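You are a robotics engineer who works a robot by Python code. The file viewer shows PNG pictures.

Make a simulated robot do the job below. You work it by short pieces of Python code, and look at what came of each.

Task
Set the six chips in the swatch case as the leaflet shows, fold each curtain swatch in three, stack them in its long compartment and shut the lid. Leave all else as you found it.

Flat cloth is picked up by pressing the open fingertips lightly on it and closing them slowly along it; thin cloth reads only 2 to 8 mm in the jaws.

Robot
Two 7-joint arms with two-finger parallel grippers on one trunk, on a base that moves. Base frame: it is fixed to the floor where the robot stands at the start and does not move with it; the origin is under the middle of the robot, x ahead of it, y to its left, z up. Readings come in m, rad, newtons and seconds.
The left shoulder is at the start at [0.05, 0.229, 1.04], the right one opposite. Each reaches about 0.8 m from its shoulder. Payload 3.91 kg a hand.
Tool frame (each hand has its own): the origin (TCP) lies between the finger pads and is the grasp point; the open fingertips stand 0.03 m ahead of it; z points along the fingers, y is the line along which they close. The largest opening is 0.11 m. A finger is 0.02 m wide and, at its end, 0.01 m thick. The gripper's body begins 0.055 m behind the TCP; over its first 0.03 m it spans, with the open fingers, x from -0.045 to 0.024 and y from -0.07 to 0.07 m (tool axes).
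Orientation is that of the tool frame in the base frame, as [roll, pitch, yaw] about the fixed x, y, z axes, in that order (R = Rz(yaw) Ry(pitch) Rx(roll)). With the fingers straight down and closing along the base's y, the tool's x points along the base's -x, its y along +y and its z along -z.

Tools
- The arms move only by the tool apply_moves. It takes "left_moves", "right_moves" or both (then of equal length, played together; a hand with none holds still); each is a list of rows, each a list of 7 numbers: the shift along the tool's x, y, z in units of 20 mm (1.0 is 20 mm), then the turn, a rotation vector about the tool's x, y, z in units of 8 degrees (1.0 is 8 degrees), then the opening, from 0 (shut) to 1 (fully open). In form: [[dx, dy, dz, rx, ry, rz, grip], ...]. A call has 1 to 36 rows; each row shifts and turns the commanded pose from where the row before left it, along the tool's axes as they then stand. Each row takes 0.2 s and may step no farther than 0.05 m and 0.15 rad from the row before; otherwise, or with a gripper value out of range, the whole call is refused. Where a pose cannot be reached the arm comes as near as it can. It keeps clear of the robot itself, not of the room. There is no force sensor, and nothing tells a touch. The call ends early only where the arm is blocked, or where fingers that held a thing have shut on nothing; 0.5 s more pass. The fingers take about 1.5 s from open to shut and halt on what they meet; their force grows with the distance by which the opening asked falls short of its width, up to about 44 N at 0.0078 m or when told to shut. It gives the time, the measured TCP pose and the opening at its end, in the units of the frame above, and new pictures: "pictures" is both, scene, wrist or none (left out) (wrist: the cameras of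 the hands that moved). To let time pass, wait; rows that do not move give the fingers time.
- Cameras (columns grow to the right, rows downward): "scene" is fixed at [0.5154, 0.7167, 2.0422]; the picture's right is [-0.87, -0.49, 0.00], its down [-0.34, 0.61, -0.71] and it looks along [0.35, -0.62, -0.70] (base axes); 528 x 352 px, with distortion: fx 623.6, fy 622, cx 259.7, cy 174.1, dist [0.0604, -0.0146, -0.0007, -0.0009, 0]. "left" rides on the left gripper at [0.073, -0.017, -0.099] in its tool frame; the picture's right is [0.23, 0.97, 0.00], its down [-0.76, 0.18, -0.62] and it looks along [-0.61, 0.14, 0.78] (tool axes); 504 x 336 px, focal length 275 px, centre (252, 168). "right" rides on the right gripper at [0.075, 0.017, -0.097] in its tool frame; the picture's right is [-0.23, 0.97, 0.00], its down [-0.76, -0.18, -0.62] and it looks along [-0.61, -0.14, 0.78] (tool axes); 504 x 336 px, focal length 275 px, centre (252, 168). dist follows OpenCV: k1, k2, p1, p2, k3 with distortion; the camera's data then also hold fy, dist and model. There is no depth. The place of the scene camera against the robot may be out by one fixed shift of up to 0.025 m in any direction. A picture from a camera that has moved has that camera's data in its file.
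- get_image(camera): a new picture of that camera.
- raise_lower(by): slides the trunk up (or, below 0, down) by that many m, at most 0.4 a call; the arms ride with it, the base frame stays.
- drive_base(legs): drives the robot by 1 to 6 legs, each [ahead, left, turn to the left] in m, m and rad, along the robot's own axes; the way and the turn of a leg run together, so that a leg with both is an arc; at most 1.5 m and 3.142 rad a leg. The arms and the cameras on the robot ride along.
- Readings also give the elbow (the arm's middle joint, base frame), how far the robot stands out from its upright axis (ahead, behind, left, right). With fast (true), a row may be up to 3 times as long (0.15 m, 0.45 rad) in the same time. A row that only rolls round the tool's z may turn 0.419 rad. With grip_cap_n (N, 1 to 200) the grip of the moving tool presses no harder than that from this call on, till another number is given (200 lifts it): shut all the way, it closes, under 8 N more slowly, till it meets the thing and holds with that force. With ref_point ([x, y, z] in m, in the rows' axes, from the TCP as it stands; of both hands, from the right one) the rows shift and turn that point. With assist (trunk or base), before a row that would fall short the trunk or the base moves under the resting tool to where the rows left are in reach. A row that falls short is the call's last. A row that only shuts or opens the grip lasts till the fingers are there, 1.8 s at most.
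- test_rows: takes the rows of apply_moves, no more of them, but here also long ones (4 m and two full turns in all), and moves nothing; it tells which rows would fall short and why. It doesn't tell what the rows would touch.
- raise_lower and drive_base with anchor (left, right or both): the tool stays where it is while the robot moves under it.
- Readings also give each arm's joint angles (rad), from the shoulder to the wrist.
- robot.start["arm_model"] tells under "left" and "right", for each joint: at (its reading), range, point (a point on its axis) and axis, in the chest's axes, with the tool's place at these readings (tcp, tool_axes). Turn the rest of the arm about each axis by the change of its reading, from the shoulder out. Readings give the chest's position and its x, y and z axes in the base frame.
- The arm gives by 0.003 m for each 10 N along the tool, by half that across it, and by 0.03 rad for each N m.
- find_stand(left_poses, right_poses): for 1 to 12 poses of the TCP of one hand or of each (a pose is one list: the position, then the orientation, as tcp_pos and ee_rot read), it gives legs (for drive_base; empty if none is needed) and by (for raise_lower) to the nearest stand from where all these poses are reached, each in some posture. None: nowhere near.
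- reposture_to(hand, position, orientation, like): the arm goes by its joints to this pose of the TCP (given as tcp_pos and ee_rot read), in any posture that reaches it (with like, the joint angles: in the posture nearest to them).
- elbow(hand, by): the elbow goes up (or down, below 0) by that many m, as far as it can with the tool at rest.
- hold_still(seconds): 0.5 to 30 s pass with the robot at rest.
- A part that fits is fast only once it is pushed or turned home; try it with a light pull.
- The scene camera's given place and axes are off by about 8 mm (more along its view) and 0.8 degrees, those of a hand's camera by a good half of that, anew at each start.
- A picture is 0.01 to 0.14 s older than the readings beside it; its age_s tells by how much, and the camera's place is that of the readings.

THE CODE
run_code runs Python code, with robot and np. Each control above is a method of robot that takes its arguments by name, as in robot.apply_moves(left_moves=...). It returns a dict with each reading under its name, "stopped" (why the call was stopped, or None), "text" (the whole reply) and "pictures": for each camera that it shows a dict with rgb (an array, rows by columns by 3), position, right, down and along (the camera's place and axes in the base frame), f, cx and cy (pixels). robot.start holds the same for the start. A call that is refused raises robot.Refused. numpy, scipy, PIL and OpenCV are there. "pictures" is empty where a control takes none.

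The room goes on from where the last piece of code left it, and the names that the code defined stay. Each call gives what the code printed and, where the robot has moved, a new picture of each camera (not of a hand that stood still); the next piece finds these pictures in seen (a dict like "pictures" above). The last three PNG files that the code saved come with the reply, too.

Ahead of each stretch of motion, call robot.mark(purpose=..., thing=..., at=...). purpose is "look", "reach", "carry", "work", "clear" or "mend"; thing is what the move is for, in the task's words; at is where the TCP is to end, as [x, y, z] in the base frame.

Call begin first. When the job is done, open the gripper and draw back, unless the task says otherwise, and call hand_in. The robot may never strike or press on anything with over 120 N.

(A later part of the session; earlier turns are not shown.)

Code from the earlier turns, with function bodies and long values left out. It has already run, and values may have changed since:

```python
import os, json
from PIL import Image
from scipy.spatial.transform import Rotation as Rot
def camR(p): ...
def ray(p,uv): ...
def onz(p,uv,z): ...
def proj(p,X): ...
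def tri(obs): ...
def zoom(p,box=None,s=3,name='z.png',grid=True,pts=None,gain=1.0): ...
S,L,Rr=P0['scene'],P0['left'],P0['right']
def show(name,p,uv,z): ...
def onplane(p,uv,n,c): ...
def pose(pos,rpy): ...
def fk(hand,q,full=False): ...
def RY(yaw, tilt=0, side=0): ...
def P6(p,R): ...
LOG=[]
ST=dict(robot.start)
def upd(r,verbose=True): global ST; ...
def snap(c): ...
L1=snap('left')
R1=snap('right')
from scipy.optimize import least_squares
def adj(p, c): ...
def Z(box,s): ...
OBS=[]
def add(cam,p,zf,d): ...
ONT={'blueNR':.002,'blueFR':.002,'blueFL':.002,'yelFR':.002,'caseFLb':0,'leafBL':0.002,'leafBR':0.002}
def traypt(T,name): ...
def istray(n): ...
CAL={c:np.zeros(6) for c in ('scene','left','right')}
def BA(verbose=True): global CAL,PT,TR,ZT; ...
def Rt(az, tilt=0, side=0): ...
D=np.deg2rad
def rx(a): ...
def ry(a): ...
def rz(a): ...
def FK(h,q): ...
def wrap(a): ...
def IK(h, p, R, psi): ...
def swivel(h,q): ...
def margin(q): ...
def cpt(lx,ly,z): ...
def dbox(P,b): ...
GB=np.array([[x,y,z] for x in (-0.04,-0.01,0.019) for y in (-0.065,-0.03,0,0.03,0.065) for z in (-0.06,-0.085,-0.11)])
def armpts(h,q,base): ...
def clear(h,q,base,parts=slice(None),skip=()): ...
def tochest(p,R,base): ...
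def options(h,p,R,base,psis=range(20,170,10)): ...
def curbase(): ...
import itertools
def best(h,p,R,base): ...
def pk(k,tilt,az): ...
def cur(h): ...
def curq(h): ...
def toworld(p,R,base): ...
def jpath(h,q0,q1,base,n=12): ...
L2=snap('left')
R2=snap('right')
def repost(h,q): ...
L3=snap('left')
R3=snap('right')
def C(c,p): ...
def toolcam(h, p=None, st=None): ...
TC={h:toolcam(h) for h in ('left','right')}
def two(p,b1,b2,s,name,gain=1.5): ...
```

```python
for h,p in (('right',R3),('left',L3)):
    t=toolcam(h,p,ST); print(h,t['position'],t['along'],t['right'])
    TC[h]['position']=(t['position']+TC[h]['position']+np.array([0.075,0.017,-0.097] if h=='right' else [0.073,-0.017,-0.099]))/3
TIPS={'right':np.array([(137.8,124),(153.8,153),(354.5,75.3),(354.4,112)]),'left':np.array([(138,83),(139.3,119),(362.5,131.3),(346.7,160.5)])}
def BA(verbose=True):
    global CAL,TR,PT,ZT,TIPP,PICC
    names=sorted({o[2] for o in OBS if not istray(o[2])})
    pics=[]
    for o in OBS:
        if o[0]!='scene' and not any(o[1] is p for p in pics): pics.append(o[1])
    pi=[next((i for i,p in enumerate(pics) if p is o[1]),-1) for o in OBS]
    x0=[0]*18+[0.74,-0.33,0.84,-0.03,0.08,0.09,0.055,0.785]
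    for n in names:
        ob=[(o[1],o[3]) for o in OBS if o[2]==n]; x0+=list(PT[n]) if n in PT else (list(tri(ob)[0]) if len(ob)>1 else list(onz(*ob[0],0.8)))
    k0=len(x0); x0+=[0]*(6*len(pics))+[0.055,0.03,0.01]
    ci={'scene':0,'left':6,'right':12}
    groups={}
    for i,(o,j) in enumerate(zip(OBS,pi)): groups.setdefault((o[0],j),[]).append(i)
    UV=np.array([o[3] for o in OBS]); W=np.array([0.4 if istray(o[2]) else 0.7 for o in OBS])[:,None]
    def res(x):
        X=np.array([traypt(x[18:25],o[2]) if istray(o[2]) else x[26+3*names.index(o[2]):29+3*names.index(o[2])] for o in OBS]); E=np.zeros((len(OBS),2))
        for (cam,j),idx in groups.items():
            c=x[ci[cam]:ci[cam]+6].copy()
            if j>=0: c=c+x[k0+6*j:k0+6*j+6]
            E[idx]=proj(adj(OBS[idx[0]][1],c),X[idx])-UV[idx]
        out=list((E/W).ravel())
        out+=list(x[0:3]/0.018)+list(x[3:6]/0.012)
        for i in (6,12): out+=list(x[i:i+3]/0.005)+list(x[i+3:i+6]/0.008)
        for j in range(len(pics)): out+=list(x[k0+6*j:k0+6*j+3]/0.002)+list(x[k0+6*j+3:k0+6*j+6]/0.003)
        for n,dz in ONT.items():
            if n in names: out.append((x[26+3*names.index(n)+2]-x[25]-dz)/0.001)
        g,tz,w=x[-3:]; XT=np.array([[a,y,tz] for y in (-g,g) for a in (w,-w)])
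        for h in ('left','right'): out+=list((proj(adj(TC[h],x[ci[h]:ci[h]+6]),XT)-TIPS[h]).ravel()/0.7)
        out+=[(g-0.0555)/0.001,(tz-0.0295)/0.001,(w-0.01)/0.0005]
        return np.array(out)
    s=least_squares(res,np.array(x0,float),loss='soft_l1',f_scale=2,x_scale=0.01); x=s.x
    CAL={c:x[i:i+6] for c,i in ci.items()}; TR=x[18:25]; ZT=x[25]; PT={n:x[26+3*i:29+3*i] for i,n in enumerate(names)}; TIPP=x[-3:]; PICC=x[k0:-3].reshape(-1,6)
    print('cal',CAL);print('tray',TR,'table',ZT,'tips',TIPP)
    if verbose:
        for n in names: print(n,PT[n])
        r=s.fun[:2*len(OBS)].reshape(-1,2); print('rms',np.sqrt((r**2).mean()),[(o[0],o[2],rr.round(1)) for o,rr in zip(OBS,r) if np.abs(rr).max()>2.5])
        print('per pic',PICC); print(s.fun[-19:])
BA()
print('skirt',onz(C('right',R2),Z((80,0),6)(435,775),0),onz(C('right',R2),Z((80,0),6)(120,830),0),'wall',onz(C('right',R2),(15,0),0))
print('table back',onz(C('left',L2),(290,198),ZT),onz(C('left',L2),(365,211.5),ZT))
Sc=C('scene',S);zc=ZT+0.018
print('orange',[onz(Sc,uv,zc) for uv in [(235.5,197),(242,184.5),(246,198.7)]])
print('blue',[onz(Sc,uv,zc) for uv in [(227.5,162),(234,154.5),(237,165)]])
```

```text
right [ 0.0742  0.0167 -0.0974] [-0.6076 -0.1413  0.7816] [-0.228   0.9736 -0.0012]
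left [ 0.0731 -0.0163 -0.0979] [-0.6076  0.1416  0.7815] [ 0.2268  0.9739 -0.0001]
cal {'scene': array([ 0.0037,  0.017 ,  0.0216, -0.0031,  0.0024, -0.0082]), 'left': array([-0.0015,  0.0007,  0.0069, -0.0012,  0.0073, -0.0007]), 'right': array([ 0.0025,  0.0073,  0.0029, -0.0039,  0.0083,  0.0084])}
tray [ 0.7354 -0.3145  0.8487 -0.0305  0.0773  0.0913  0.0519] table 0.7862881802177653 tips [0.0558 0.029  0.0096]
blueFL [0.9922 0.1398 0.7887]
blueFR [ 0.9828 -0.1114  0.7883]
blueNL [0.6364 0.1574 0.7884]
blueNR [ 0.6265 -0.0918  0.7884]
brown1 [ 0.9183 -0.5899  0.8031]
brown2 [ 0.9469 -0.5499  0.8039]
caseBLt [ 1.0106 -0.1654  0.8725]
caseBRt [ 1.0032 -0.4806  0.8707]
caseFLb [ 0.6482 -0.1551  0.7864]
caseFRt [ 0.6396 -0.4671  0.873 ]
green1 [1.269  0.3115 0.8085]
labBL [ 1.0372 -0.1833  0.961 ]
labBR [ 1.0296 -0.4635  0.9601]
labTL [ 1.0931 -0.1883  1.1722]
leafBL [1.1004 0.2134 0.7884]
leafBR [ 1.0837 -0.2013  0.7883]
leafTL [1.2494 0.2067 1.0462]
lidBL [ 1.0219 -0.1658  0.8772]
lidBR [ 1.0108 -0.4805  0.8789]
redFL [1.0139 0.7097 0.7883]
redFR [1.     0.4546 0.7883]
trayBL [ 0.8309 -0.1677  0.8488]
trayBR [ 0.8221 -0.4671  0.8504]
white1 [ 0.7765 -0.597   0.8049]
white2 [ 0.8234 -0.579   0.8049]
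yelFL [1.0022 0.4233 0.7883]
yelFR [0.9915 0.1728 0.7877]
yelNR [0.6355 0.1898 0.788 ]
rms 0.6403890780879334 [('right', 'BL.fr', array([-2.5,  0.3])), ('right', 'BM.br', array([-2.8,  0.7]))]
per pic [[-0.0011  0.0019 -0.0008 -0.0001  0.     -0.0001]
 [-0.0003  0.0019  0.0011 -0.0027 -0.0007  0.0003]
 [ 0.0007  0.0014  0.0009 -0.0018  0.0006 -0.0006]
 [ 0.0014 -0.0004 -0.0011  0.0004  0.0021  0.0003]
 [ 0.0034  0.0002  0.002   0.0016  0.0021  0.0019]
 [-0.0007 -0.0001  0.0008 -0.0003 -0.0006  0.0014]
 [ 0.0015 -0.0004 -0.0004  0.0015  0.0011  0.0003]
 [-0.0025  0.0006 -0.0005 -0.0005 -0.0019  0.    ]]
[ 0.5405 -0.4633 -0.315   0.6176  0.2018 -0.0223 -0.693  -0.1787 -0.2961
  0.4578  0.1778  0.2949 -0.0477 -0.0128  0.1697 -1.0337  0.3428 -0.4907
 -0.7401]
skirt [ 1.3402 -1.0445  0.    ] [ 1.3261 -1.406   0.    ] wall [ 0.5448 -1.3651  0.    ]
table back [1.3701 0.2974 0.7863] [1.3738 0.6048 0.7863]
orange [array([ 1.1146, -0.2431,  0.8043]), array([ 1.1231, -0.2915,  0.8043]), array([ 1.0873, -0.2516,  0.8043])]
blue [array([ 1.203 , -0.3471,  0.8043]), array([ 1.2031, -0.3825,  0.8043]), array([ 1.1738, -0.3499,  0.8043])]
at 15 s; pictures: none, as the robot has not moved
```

```python
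CY=TR[3];Rc=rz(CY);LA=D(14.8)
def cpt(lx,ly,z): return np.array([TR[0],TR[1],0])+rz(CY)@np.array([lx,ly,0])+np.array([0,0,z])
OB={'table':(np.array([0.978,0.12,0.766]),Rc,np.array([0.388,0.745,0.021])),
    'case':(cpt(0.09,0,0.829),Rc,np.array([0.183,0.16,0.044])),
    'lid':(cpt(0.283+0.2*np.sin(LA),0,0.878+0.2*np.cos(LA)),Rc@ry(LA),np.array([0.004,0.16,0.2])),
    'leaflet':(np.array([1.168,0.003,0.917]),Rc@ry(D(30)),np.array([0.004,0.21,0.151])),
    'wall':(np.array([1.865,-0.5,1]),Rc,np.array([0.5,3,2])),
    'wall2':(np.array([0.5,-1.865,1]),Rc,np.array([3,0.5,2]))}
def armpts(h,q,base):
    s,e,w,p,R=FK(h,q); Rb=rz(base[2]); tb=np.array([base[0],base[1],base[3]])
    t=np.linspace(0,1,7)[:,None]
    cam=np.array([0.074,-0.017 if h=='left' else 0.017,-0.105])
    P=np.vstack([s+(e-s)*t,e+(w-e)*t,w[None],(w+0.06*R[:,2])[None],p+GB@R.T,(p+R@cam)[None]])
    r=np.array([0.065]*6+[0.07]+[0.07,.06,.05,.045,.045,.045,.05]+[0.05,0.04]+[0.005]*len(GB)+[0.028])
    return P@Rb.T+tb,r
def rng(h,p,R,base):
    o=[x for x in options(h,p,R,base,range(30,160,15)) if x[1][5]>0 and x[1][1]<1.5]
    return {x[0]:(round(x[3][0],3),round(x[2],2)) for x in o}
def score(h,p,R,base):
    d=rng(h,p,R,base); 
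    return min(min(d[k][0],d[k][1]*0.2,0.06) if k in d else -1 for k in (60,75,90))
tasks={'black':('right',np.array([1.16,-0.555,0.82]),Rt(D(88),D(30))),
 'BL':('right',*pk('BL',D(30),D(88))),
 'orange':('right',np.array([1.115,-0.285,0.82]),Rt(D(102),D(35))),
 'BR':('right',*pk('BR',D(35),D(88))),
 'blue':('right',np.array([1.178,-0.385,0.82]),Rt(D(93),D(30))),
 'FL':('right',*pk('FL',D(30),D(88))),
 'white':('right',np.array([0.785,-0.58,0.82]),Rt(D(112),D(20))),
 'BM':('right',*pk('BM',D(20),D(88))),
 'brown':('right',np.array([0.91,-0.565,0.82]),Rt(D(143),D(20))),
 'FM':('right',*pk('FM',D(20),D(88)))}
res=[]
for bx,by,th,bz in itertools.product((0.68,0.72,0.76,0.8,0.84),(-0.9,-0.94,-0.98),(90,100,110,120),(1.14,1.24)):
    if np.hypot(bx-0.63,by+0.57)<0.37: continue
    b=(bx,by,D(th),bz); sc={k:score(*v,b) for k,v in tasks.items()}
    res.append((min(s for s in sc.values()),(bx,by,th,bz),sc))
res.sort(key=lambda x:(-x[0],-sum(x[2].values())))
for x in res[:10]: print(x)
```

```text
(0.033, (0.68, -0.94, 90, 1.14), {'black': 0.06, 'BL': 0.06, 'orange': 0.033, 'BR': 0.036, 'blue': 0.06, 'FL': 0.046000000000000006, 'white': 0.05600000000000001, 'BM': 0.06, 'brown': 0.06, 'FM': 0.06})
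(0.028, (0.68, -0.98, 100, 1.14), {'black': 0.03, 'BL': 0.06, 'orange': 0.028, 'BR': 0.038000000000000006, 'blue': 0.06, 'FL': 0.06, 'white': 0.054000000000000006, 'BM': 0.06, 'brown': 0.06, 'FM': 0.06})
(0.008, (0.72, -0.94, 100, 1.14), {'black': 0.008, 'BL': 0.034, 'orange': 0.038, 'BR': 0.017, 'blue': 0.06, 'FL': 0.06, 'white': 0.042, 'BM': 0.014, 'brown': 0.042, 'FM': 0.056})
(0.006, (0.68, -0.94, 100, 1.14), {'black': 0.006, 'BL': 0.043, 'orange': 0.038, 'BR': 0.032, 'blue': 0.06, 'FL': 0.06, 'white': 0.03, 'BM': 0.027, 'brown': 0.048, 'FM': 0.06})
(0.003, (0.76, -0.94, 100, 1.14), {'black': 0.014, 'BL': 0.029, 'orange': 0.038, 'BR': 0.003, 'blue': 0.024, 'FL': 0.06, 'white': 0.023, 'BM': 0.004, 'brown': 0.042, 'FM': 0.057})
(-0.046, (0.8, -0.9, 100, 1.14), {'black': -0.018, 'BL': -0.022, 'orange': 0.021, 'BR': -0.046, 'blue': -0.022, 'FL': 0.06, 'white': -0.038, 'BM': -0.042, 'brown': 0.022000000000000002, 'FM': 0.023})
(-0.066, (0.84, -0.9, 100, 1.14), {'black': -0.066, 'BL': -0.018, 'orange': -0.007, 'BR': -0.049, 'blue': -0.056, 'FL': 0.020000000000000004, 'white': -0.044, 'BM': -0.043, 'brown': 0.029, 'FM': 0.032})
(-1, (0.72, -0.98, 100, 1.14), {'black': 0.036, 'BL': 0.06, 'orange': 0.038, 'BR': 0.036, 'blue': 0.06, 'FL': -1, 'white': 0.06, 'BM': 0.056, 'brown': 0.06, 'FM': 0.06})
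(-1, (0.72, -0.94, 90, 1.14), {'black': 0.035, 'BL': 0.06, 'orange': 0.038, 'BR': 0.034, 'blue': 0.06, 'FL': -1, 'white': 0.06, 'BM': 0.052, 'brown': 0.06, 'FM': 0.06})
(-1, (0.72, -0.94, 100, 1.24), {'black': 0.06, 'BL': 0.06, 'orange': 0.034, 'BR': -1, 'blue': 0.06, 'FL': 0.06, 'white': 0.018, 'BM': 0.037, 'brown': 0.06, 'FM': 0.06})
at 15 s; pictures: none, as the robot has not moved
```

```python
print('leg foot',onz(C('right',Rr),(195,66),0),onz(C('left',L),(405,82),0),onz(C('scene',S),(403,342),0))
def probe(b):
    b=(b[0],b[1],D(b[2]),1.24); out={}
    for h,sg in (('left',1),('right',-1)):
        ps=[]
        for a in (-20,45,110):
            p=np.array([0.05+0.53*np.cos(D(a)),sg*(0.229+0.53*np.sin(D(a))),-0.19]); ps.append(P6(*toworld(p,Rt(sg*D(a),0),b)))
        out[h+'_poses']=ps
    r=robot.find_stand(**out); cb=curbase()
    print(b,r['text'].replace('\n',' '))
for b in [(0.2,-0.5,0),(0.2,-0.6,15),(0.26,-0.75,30),(0.35,-0.9,45),(0.43,-0.9,60),(0.7,-0.95,90),(0.1,-0.9,45)]: probe(b)
```

```text
leg foot [ 0.6276 -0.5876  0.    ] [0.6723 0.844  0.    ] [ 0.6251 -0.5655  0.    ]
(0.2, -0.5, np.float64(0.0), 1.24) legs: [[-0.075, -0.45, 0.0], [0.0, 0.0, -0.262]] by: 0.0
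(0.2, -0.6, np.float64(0.2617993877991494), 1.24) legs: [[-0.075, -0.6, 0.0], [0.0, 0.0, 0.262]] by: 0.0
(0.26, -0.75, np.float64(0.5235987755982988), 1.24) legs: [[-0.075, -0.75, 0.0], [0.0, 0.0, 0.524]] by: 0.0
(0.35, -0.9, np.float64(0.7853981633974483), 1.24) legs: [[0.0, -0.825, 0.0], [0.0, 0.0, 0.524]] by: 0.0
(0.43, -0.9, np.float64(1.0471975511965976), 1.24) legs: [[0.075, -0.9, 0.0], [0.0, 0.0, 1.047]] by: 0.0
(0.7, -0.95, np.float64(1.5707963267948966), 1.24) legs: [[0.375, -0.975, 0.0], [0.0, 0.0, 1.571]] by: 0.0
(0.1, -0.9, np.float64(0.7853981633974483), 1.24) legs: [[-0.225, -0.825, 0.0], [0.0, 0.0, 0.524]] by: 0.0
at 15 s; pictures: scene
```

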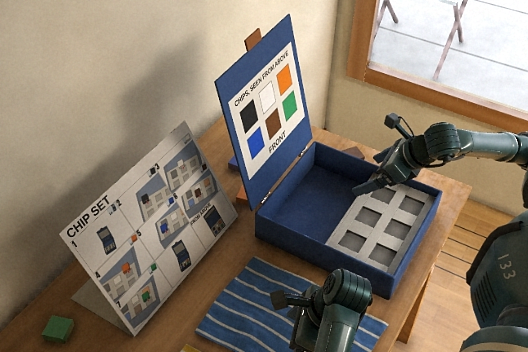

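```python
robot.mark(purpose='reach',thing='black chip',at=[0.93,-0.54,1.05])
r=upd(robot.drive_base(legs=[[-0.14,-0.53,0],[0,-0.45*D(35),D(35)]]))
print(curbase(),'expected',0.66-0.45*np.cos(D(35)),-0.53-0.45*np.sin(D(35)))
L4=snap('left');R4=snap('right')
```

```text
t 23.0 stopped None base [0.2791, -0.7804, 0.589] chest z 1.2399
  left [0.5178, -0.4176, 1.0204] [-3.14, -0.437, 0.852] 0.1102 el [0.248, -0.288, 1.1069] q [0.937, 0.752, -1.075, 2.293, -2.356, 1.881, 1.496]
  right [0.7794, -0.7714, 1.0502] [3.136, -0.7, 0.594] 0.1102 el [0.6511, -1.113, 1.0752] q [0.321, 0.972, -0.339, 2.41, -2.498, 1.559, 0.829]
(0.2799, -0.7821, -0.5881135420871613, 1.2399) expected 0.29138158006995374 -0.7881093963579708
at 23 s; pictures: scene, right, left
```

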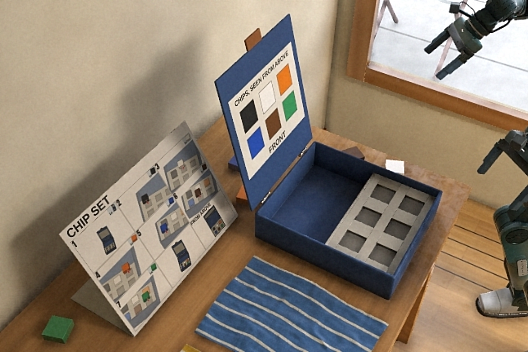

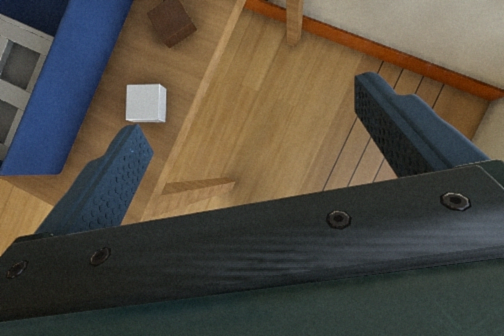

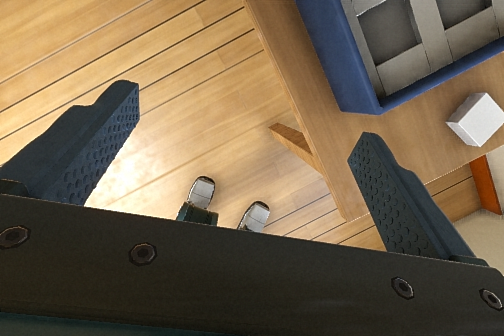

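```python
def curbase():
    a=np.array(ST['chest axes']); c=ST['chest position']; return (c[0],c[1],float(np.arctan2(a[0][1],a[0][0])),c[2])
def leg(b0,b1):
    th=b1[2]-b0[2]; d=rz(b0[2])[:2,:2].T@(np.array(b1[:2])-np.array(b0[:2]))
    V=np.eye(2) if abs(th)<1e-6 else np.array([[np.sin(th),-(1-np.cos(th))],[1-np.cos(th),np.sin(th)]])/th
    v=np.linalg.solve(V,d); return [float(v[0]),float(v[1]),float(th)]
def legpts(b0,lg,n=8):
    out=[]
    for t in np.linspace(0,1,n):
        th=lg[2]*t; V=np.eye(2) if abs(th)<1e-6 else np.array([[np.sin(th),-(1-np.cos(th))],[1-np.cos(th),np.sin(th)]])/th
        p=np.array(b0[:2])+rz(b0[2])[:2,:2]@V@(np.array(lg[:2])*t); out.append((p[0],p[1],b0[2]+th,b0[3]))
    return out
b0=curbase(); lg=leg(b0,(0.70,-0.955,D(93))); print(lg)
for b in legpts(b0,lg): print(np.round(b,3),round(np.hypot(b[0]-0.627,b[1]+0.58),3),clear('right',curq('right'),b),clear('left',curq('left'),b))
r=upd(robot.drive_base(legs=[lg])); print(curbase())
L5=snap('left');R5=snap('right');zoom(R5,name='r.png')
```

```text
[0.0354763352891982, -0.4738934773872179, 1.0350426622675652]
[ 0.28  -0.782  0.588  1.24 ] 0.402 (0.18591360793327177, 'wall2') (0.21345128096708685, 'case')
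[ 0.325 -0.832  0.736  1.24 ] 0.393 (0.1966751722517956, 'wall2') (0.21551875028675532, 'case')
[ 0.378 -0.875  0.884  1.24 ] 0.386 (0.22058425517841235, 'wall2') (0.2173761300768116, 'case')
[ 0.436 -0.91   1.032  1.24 ] 0.381 (0.2571190713070926, 'wall2') (0.21921274236209948, 'case')
[ 0.499 -0.936  1.18   1.24 ] 0.378 (0.21602289134776168, 'lid') (0.2209894931201524, 'case')
[ 0.565 -0.952  1.327  1.24 ] 0.377 (0.17108324613455494, 'lid') (0.2226694489309861, 'case')
[ 0.632 -0.959  1.475  1.24 ] 0.379 (0.12383498422530712, 'lid') (0.22421845979448418, 'case')
[ 0.7   -0.955  1.623  1.24 ] 0.382 (0.07485713848009638, 'lid') (0.2256056781974739, 'case')
t 27.6 stopped None base [0.704, -0.9565, 1.62] chest z 1.2398
  left [0.5111, -0.5651, 1.0204] [-3.14, -0.437, 1.882] 0.1102 el [0.261, -0.7289, 1.107] q [0.937, 0.754, -1.075, 2.293, -2.356, 1.883, 1.496]
  right [0.9494, -0.523, 1.0501] [3.136, -0.7, 1.622] 0.1102 el [1.1761, -0.8089, 1.0749] q [0.321, 0.972, -0.339, 2.409, -2.498, 1.559, 0.829]
(0.7012, -0.9565, 1.6179132961634792, 1.2398)
at 28 s; pictures: scene, right, left, r.png
```

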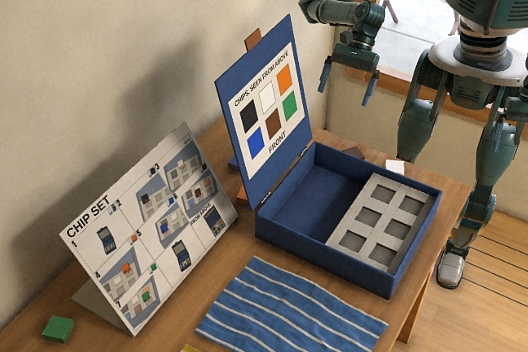

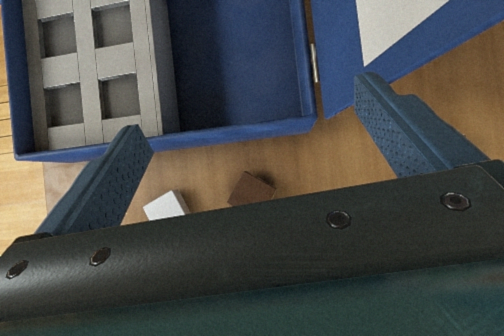

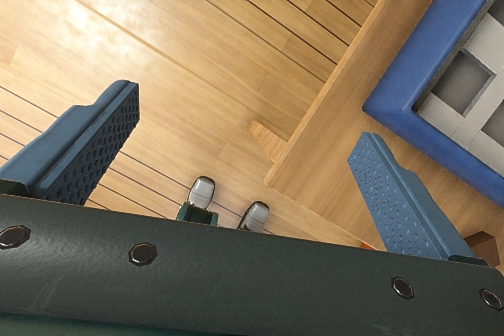

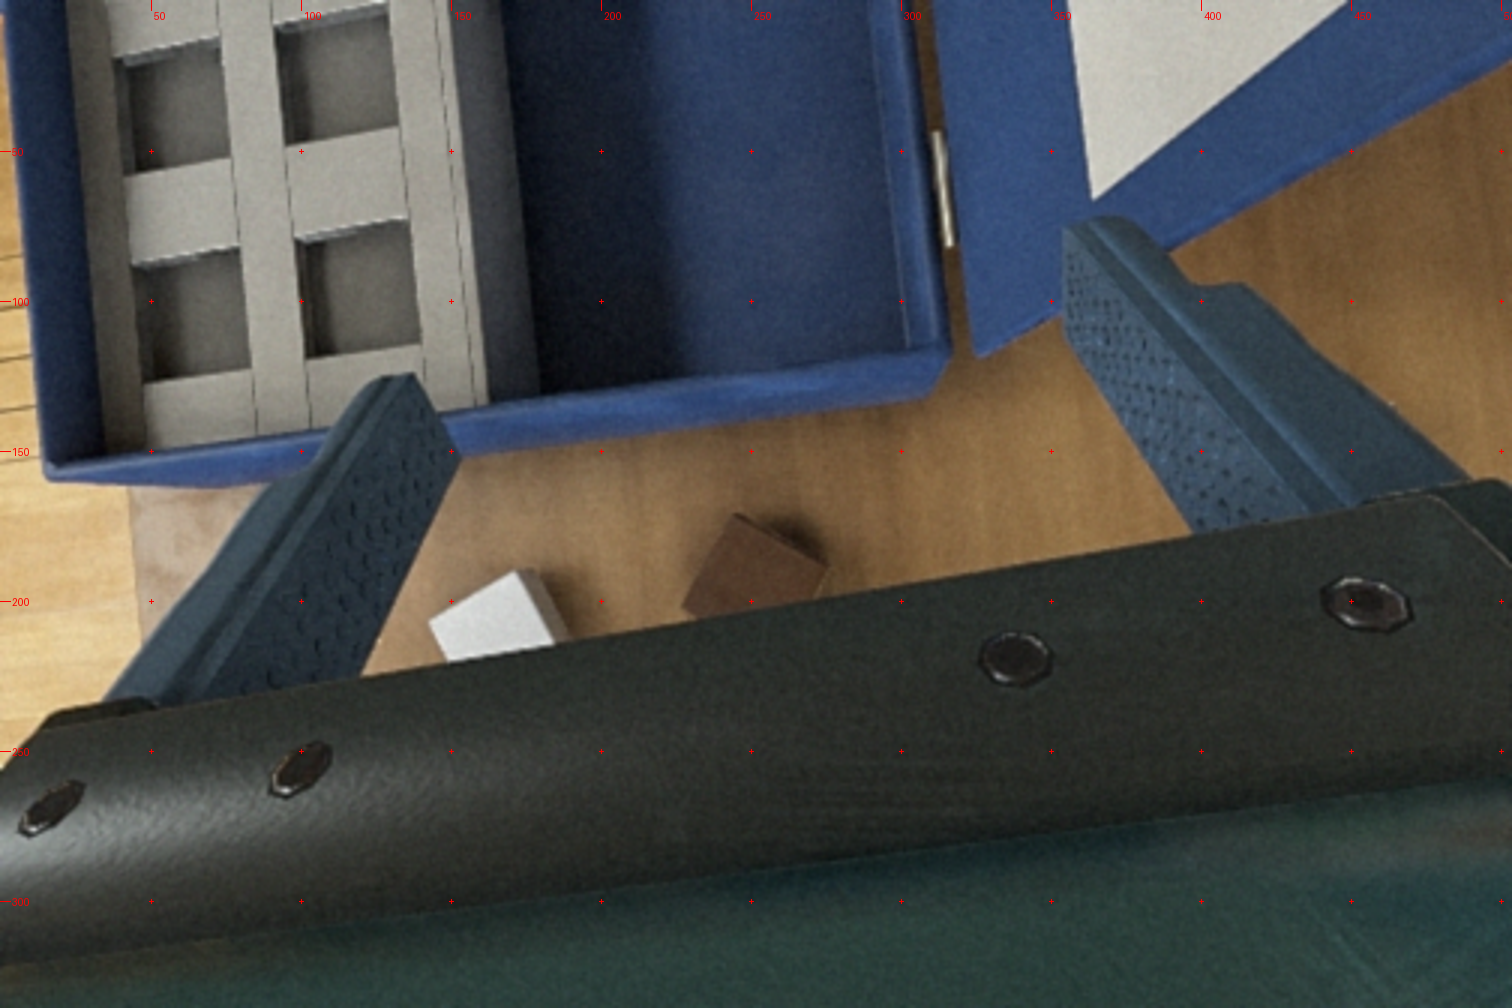

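```python
from scipy.interpolate import PchipInterpolator, CubicSpline
def mkpath(p0,R0,wps,v=0.03,w=0.11,n=None,ease=True):
    # smooth path through waypoints [(p,R),...]; v: peak m per row; w: peak rad per row
    Ps=np.array([p0]+[np.array(x[0],float) for x in wps]); Rs=[R0]+[x[1] for x in wps]
    rv=np.array([Rot.from_matrix(R0.T@R).as_rotvec() for R in Rs])
    seg=np.array([max(np.linalg.norm(Ps[i+1]-Ps[i])/v,Rot.from_matrix(Rs[i].T@Rs[i+1]).magnitude()/w,1e-3) for i in range(len(wps))])
    u=np.concatenate([[0],np.cumsum(seg)]); f=PchipInterpolator(u,np.hstack([Ps,rv]))
    N=n or int(np.ceil(u[-1]+(2 if u[-1]>2 else 0.5)))
    vel=np.minimum(1,np.minimum(np.arange(N)+1,N-np.arange(N))/3.) if ease else np.ones(N)
    us=np.cumsum(vel)/vel.sum()*u[-1]; X=f(us)
    return [(x[:3],R0@Rot.from_rotvec(x[3:]).as_matrix()) for x in X],us,u
def torows(p0,R0,poses,grips):
    rows=[];p,R=p0,R0
    for (p1,R1),g in zip(poses,grips):
        rows.append([float(x) for x in list(R.T@(p1-p)/0.02)+list(Rot.from_matrix(R.T@R1).as_rotvec()/D(8))+[g]]); p,R=p1,R1
    return rows
GRIP={'left':1.0,'right':1.0}
def check(h,poses,psi=None,skip=()):
    b=curbase(); q=curq(h); psi=swivel(h,q) if psi is None else psi; worst=(9,None); mm=9
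    for i,(p,R) in enumerate(poses):
        qs=IK(h,*tochest(p,R,b),psi)
        if not qs: print('  no IK at row',i); continue
        q=min(qs,key=lambda x:np.abs(x-q).max()); c=clear(h,q,b,skip=skip); mm=min(mm,margin(q))
        if c[0]<worst[0]: worst=(round(c[0],3),c[1],i)
    print(h,'rows',len(poses),'swivel',round(np.rad2deg(psi)),'clear',worst,'margin',round(mm,2))
    return worst[0]
def plan(h,wps,grip=None,v=0.03,w=0.11,n=None,ease=True):
    p0,R0=cur(h); poses,us,u=mkpath(p0,R0,wps,v,w,n,ease); g0=GRIP[h]; g1=g0 if grip is None else grip
    N=len(poses); gs=[g0+(g1-g0)*min(1,(i+1)/max(1,0.6*N)) for i in range(N)]
    return poses,gs
def run(plans,verbose=True,**kw):
    a={}
    for h,(poses,gs) in plans.items(): a[h+'_moves']=torows(*cur(h),poses,gs); GRIP[h]=gs[-1]
    r=upd(robot.apply_moves(**a,**kw),False)
    if r['stopped']: print('STOPPED',r['stopped'],r['text'][:400])
    for h,(poses,gs) in plans.items():
        p,R=cur(h)
        if verbose: print(h,'t',r['time_s'],'at',p,'err',p-poses[-1][0],'ang',np.rad2deg(Rot.from_matrix(R@poses[-1][1].T).as_rotvec()).round(2),'w',r[h+'_grip_width'],'swivel',round(np.rad2deg(swivel(h,curq(h)))),'q',curq(h),'chest',curbase()[3])
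    return r
def move(h,wps,grip=None,v=0.03,w=0.11,n=None,minclear=0.01,skip=(),**kw):
    pl=plan(h,wps,grip,v,w,n)
    if check(h,pl[0],skip=skip)<minclear: raise RuntimeError('too close')
    return run({h:pl},**kw)
def snap(c):
    p=robot.get_image(camera=c)['pictures'][c]
    if c!='scene': p['tool']=cur(c)
    LOG.append((c,p)); return p
robot.mark(purpose='reach',thing='black chip',at=[1.16,-0.565,0.93])
move('right',[((1.04,-0.57,1.0),Rt(D(91),D(35))),((1.16,-0.565,0.93),Rt(D(90),D(30)))],grip=0.8)
R6=snap('right');zoom(R6,name='r.png',gain=1.3)
```

```text
right rows 11 swivel 59 clear (0.054, 'lid', 5) margin 0.06
right t 30.3 at [ 1.1595 -0.5649  0.9302] err [-0.0005  0.0001  0.0002] ang [0.14 0.03 0.03] w 0.0871 swivel 79 q [-0.681  1.079  0.485  2.009 -2.152  1.002  0.264] chest 1.2393
at 30 s; pictures: scene, right, r.png
```

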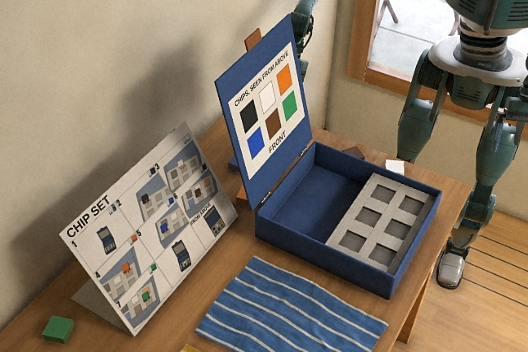

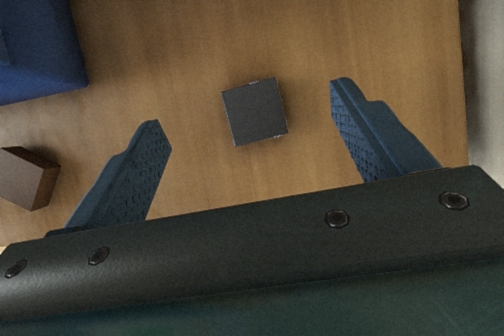

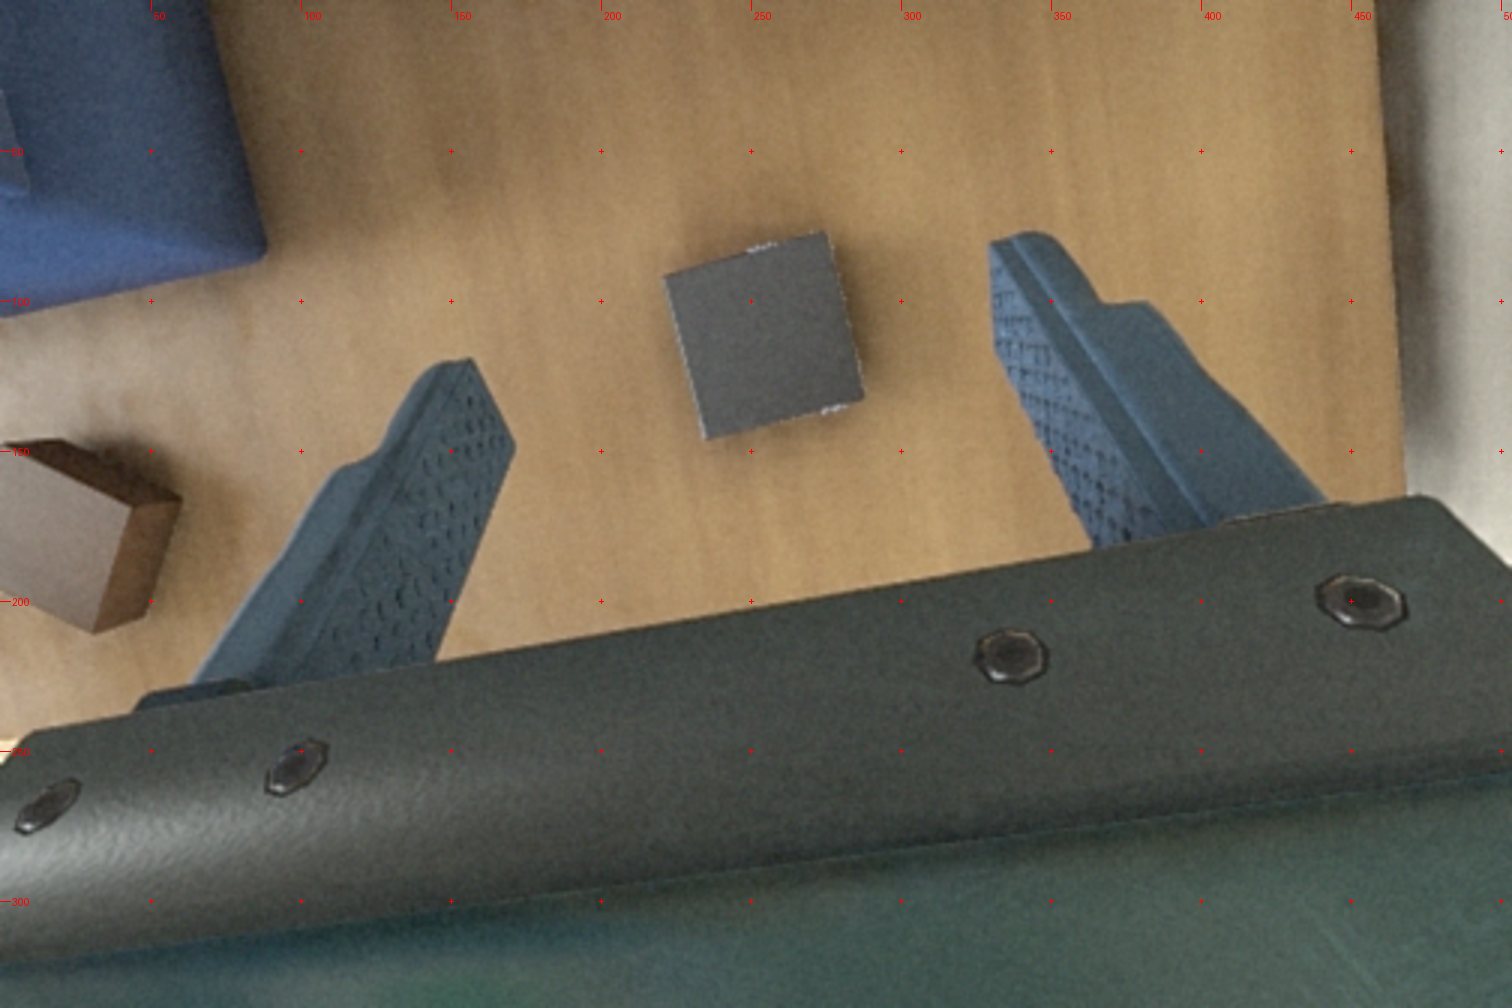

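```python
two(R6,(205,62,305,162),(0,130,80,225),9,'r.png',gain=1.3)
zoom(R5,(25,0,185,150),8,name='r2.png',gain=1.3)
two(R5,(130,155,290,230),(300,100,330,130),8,'r3.png',gain=1.3)
```

```text
at 30 s; pictures: r.png, r2.png, r3.png
```

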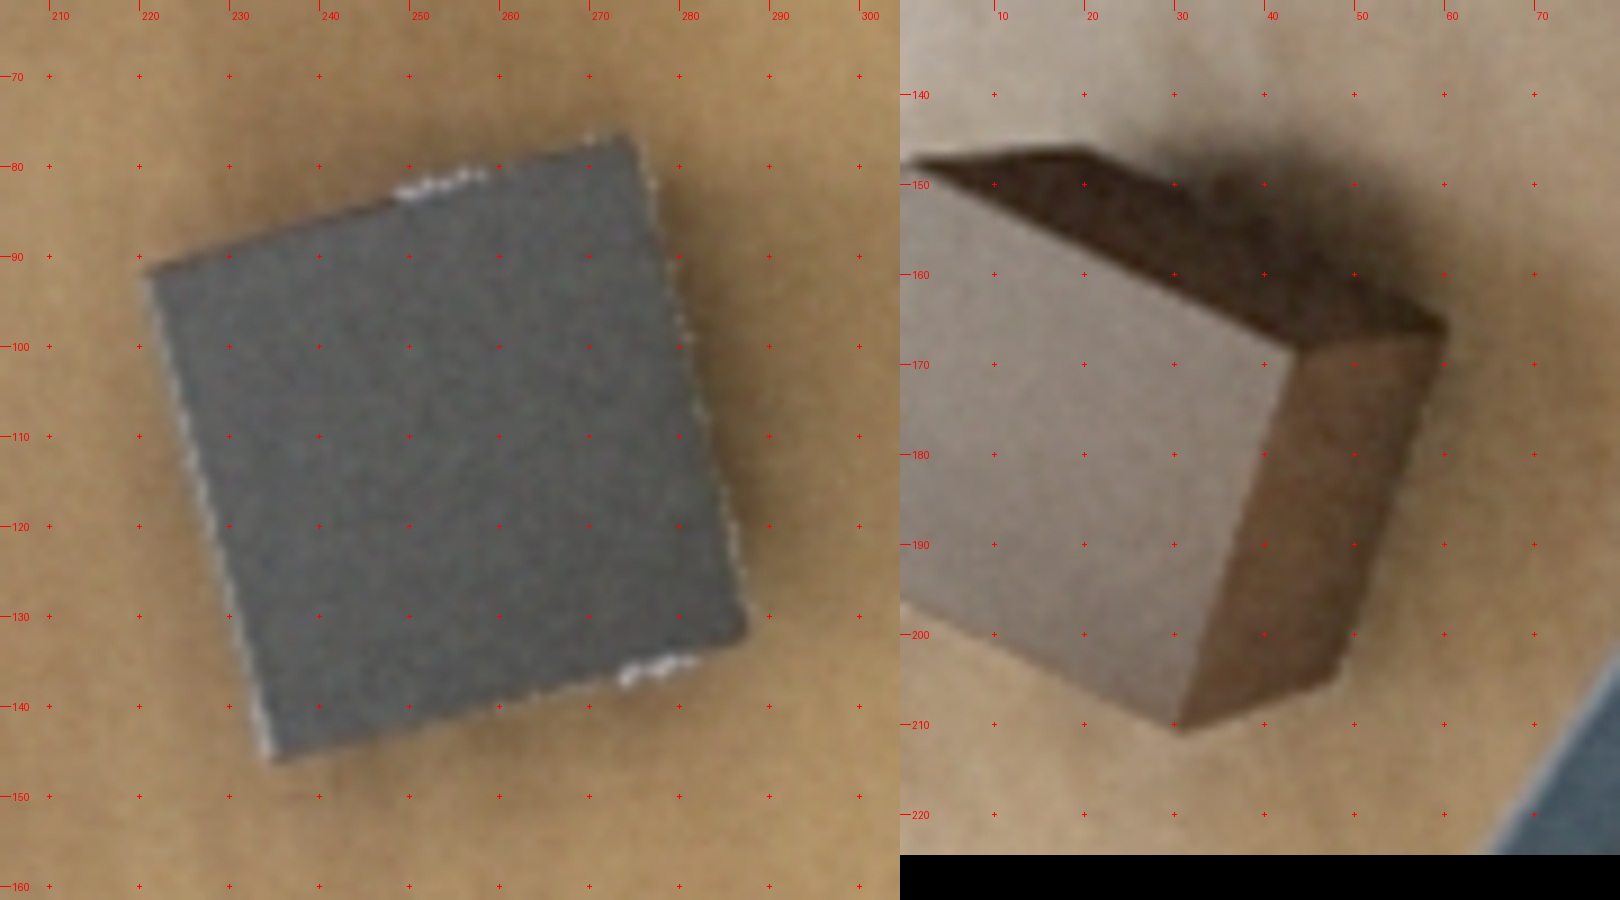

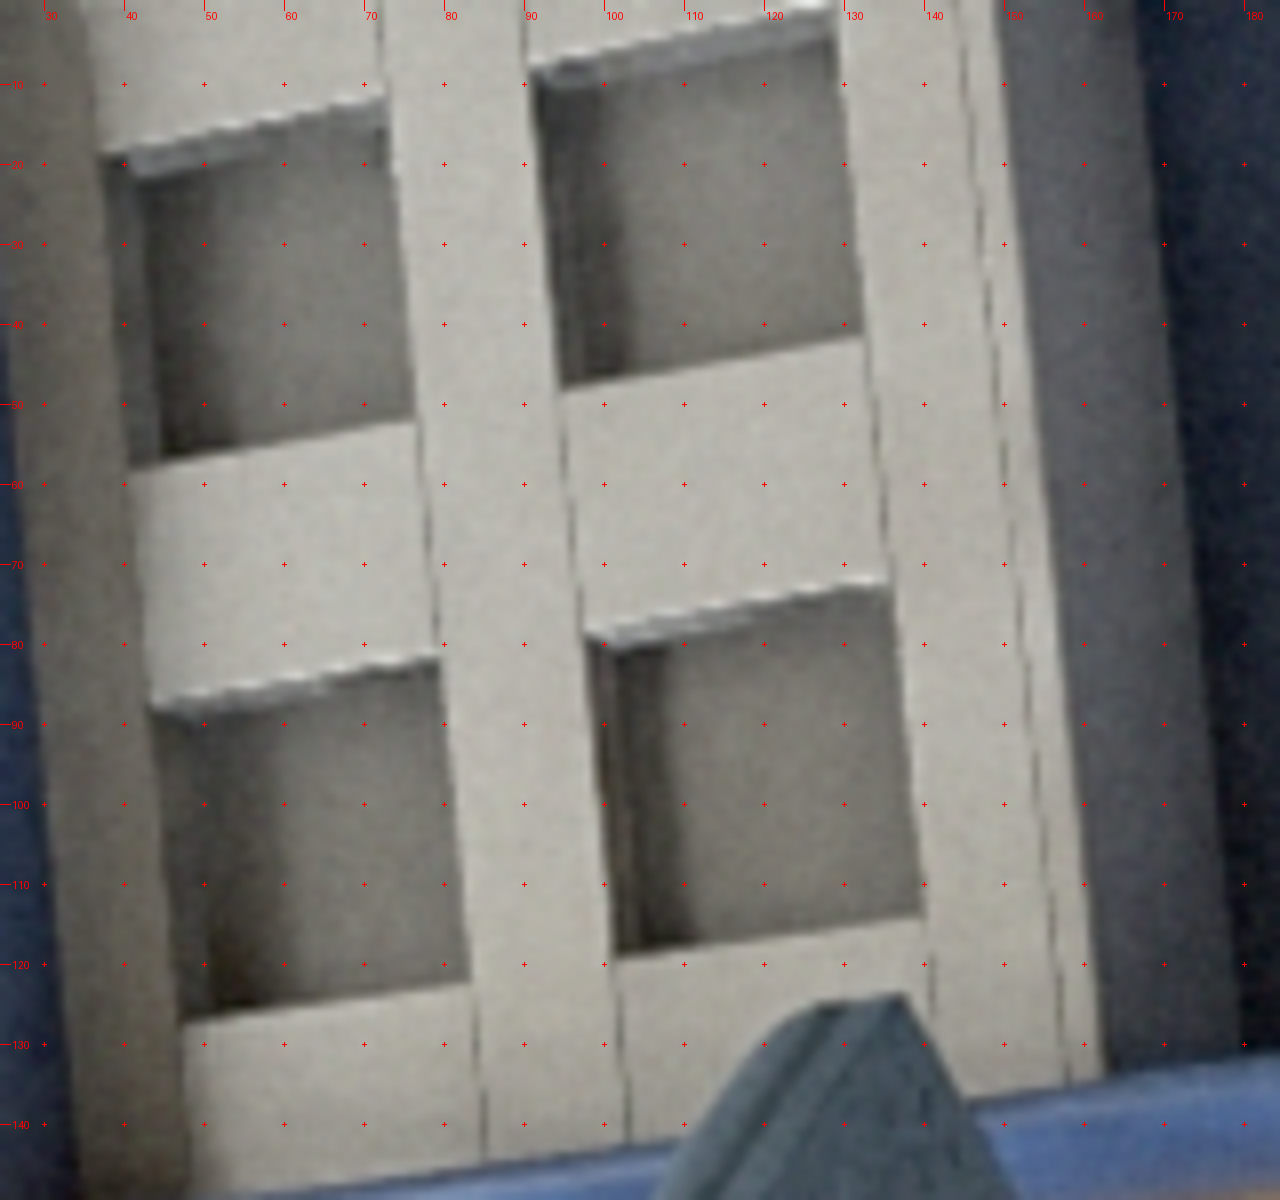

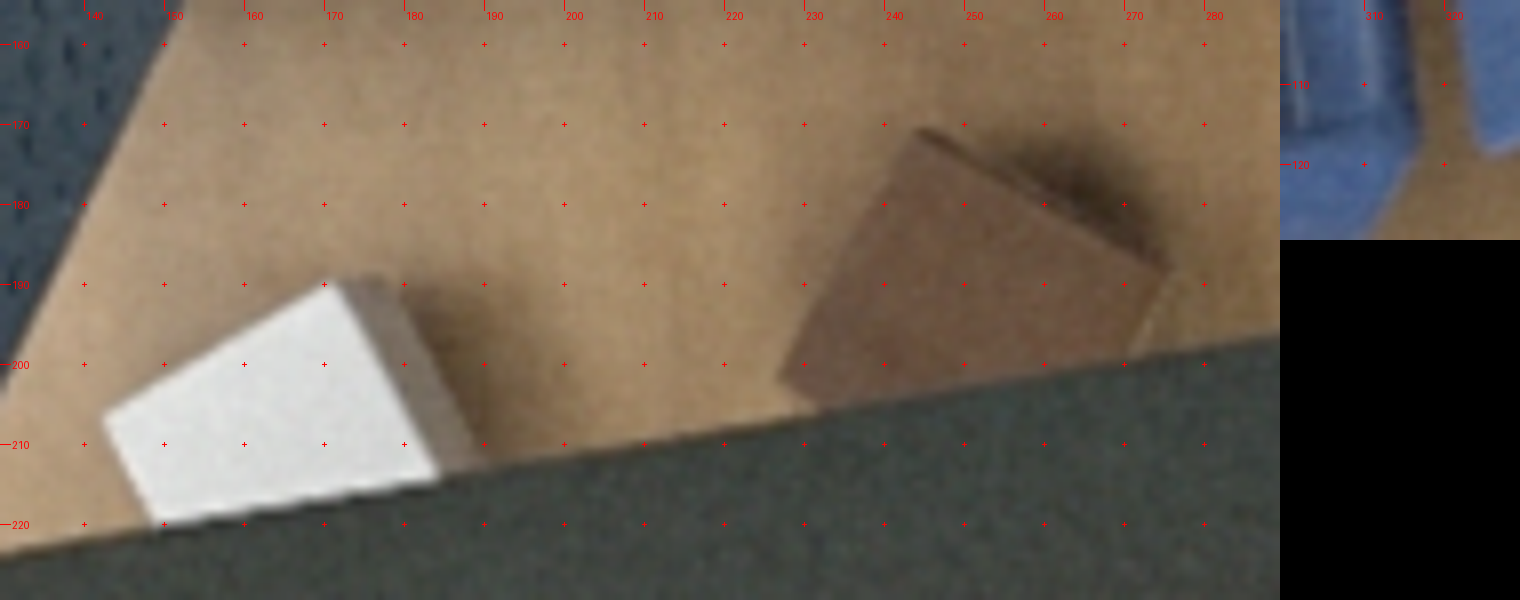

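```python
zA=Z((205,62),9); zB=lambda x,y:Z((0,130),9)(x-900,y)
add('right',R6,zB,{'brown3':(907,163),'brown2':(1295,351),'brown1':(1180,738),'brown3b':(1087,145),'brown2b':(1450,326),'brown1b':(1336,678)})
add('right',R5,Z((25,0),8),{'FM.fl':(103,155),'FM.bl':(386,95),'FM.br':(416,420),'FM.fr':(129,470),'BM.fl':(528,66),'BM.bl':(835,2),'BM.br':(863,336),'BM.fr':(559,389),'FR.fl':(150,708),'FR.bl':(438,656),'FR.br':(472,980),'FR.fr':(183,1024),'BR.fl':(584,635),'BR.bl':(890,581),'BR.br':(923,917),'BR.fr':(615,959)})
add('right',R5,Z((130,155),8),{'brown3':(916,131),'brown2':(1170,272),'brown4':(777,380),'white3':(334,281),'white4':(101,418)})
add('right',R2,Z((80,0),6),{'brown4':(485,612),'brown3':(585,648),'white3':(466,446),'white4':(383,350)})
add('right',R1,Z((70,70),8),{'white3':(501,314),'white4':(347,161)})
add('right',R5,Z((0,0),3),{'labBR':(1092,201),'lidBR':(977,357)})
ONT.update({'brown1b':0,'brown2b':0,'brown3b':0})
BA(False)
for k in PT:
    if k[:5] in('brown','white'): print(k,PT[k])
print(PICC[-2:])
def fitsq(p,uvs,z,size=None):
    X=np.array([onz(p,uv,z) for uv in uvs]); c=X.mean(0); e=np.roll(X,-1,0)-X
    ang=np.angle(np.mean(np.exp(4j*np.arctan2(e[:,1],e[:,0]))))/4
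    return c,np.rad2deg(ang),np.linalg.norm(e,axis=1)
uvs=[zA(142,271),zA(634,131),zA(751,637),zA(266,765)]
for z in (0.80,0.805,0.81): print(z,fitsq(C('right',R6),uvs,z))
# thickness by vertical edges
def height(p,top,bot,zb):
    B=onz(p,bot,zb); o,d=ray(p,top); t=((B[:2]-o[:2])@d[:2])/(d[:2]@d[:2]); return (o+t*d)[2]-zb
print([height(C('right',R6),zB(*a),zB(*b),ZT) for a,b in [((907,163),(1087,145)),((1295,351),(1450,326)),((1180,738),(1336,678))]])
z5=Z((25,0),8); p=C('right',R5)
for top,bot in [((103,155),(142,184)),((528,66),(555,93))]:
    T=onz(p,z5(*top),TR[2]); o,d=ray(p,z5(*bot)); t=((T[:2]-o[:2])@d[:2])/(d[:2]@d[:2]); print('depth',TR[2]-(o+t*d)[2])
```

```text
cal {'scene': array([ 0.0034,  0.0166,  0.023 , -0.0024,  0.0033, -0.0073]), 'left': array([-0.0011,  0.0004,  0.0073, -0.0016,  0.005 , -0.0006]), 'right': array([ 0.0025,  0.0069,  0.0035, -0.0048,  0.0078,  0.01  ])}
tray [ 0.7352 -0.3157  0.8494 -0.0319  0.0772  0.0913  0.052 ] table 0.7867496631608197 tips [0.0558 0.0294 0.0096]
brown1 [ 0.9171 -0.5898  0.8058]
brown1b [ 0.9192 -0.5889  0.7867]
brown2 [ 0.9459 -0.5507  0.8059]
brown2b [ 0.9476 -0.5512  0.7867]
brown3 [ 0.907  -0.5219  0.8051]
brown3b [ 0.9098 -0.5222  0.7867]
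brown4 [ 0.8781 -0.5599  0.8037]
white1 [ 0.776  -0.5981  0.8057]
white2 [ 0.8229 -0.5803  0.8056]
white3 [ 0.8041 -0.5333  0.8071]
white4 [ 0.7582 -0.5509  0.8061]
[[ 0.0014 -0.0011  0.001   0.0006  0.0014  0.0007]
 [-0.0001 -0.0037  0.0024  0.0005  0.0002  0.0025]]
0.8 (array([ 1.1554, -0.5418,  0.8   ]), np.float64(2.4148217330975528), array([0.05  , 0.0498, 0.0504, 0.0503]))
0.805 (array([ 1.1558, -0.542 ,  0.805 ]), np.float64(2.4148217330976247), array([0.049 , 0.0488, 0.0494, 0.0493]))
0.81 (array([ 1.1563, -0.5423,  0.81  ]), np.float64(2.41482173309749), array([0.048 , 0.0478, 0.0484, 0.0483]))
[np.float64(0.021025016497650095), np.float64(0.02105787385386515), np.float64(0.02118989153322559)]
depth 0.007630789077031963
depth 0.006646523355766543
at 30 s; pictures: none, as the robot has not moved
```

```python
CH=0.0205; CW=0.049
def grasp_pose(c,az,tilt,low=0.008):
    R=Rt(az,tilt); f=np.array([np.cos(az),np.sin(az),0])
    tip=np.array([c[0],c[1],ZT+low+0.01*np.sin(tilt)])+f*0.01*np.sin(tilt)
    return tip-0.03*R[:,2],R
def grip(h,g,n=1,**kw):
    p,R=cur(h); return run({h:([(p,R)]*n,[g]*n)},**kw)
p,R=grasp_pose((1.1558,-0.542),D(92.4),D(30)); print(p)
robot.mark(purpose='reach',thing='black chip',at=[float(x) for x in p])
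move('right',[(p+[0,0,0.04],R),(p,R)],grip=0.68,v=0.025,minclear=0.0)
R7=snap('right');zoom(R7,name='r.png',gain=1.3)
```

```text
[ 1.1562 -0.552   0.8257]
right rows 7 swivel 79 clear (0.066, 'table', 6) margin 0.49
right t 32.1 at [ 1.1569 -0.5522  0.8251] err [ 0.0007 -0.0002 -0.0006] ang [ 0.08 -0.08 -0.03] w 0.0749 swivel 81 q [-0.421  1.012  0.058  1.745 -2.26   0.775  0.176] chest 1.2393
at 32 s; pictures: scene, right, r.png
```

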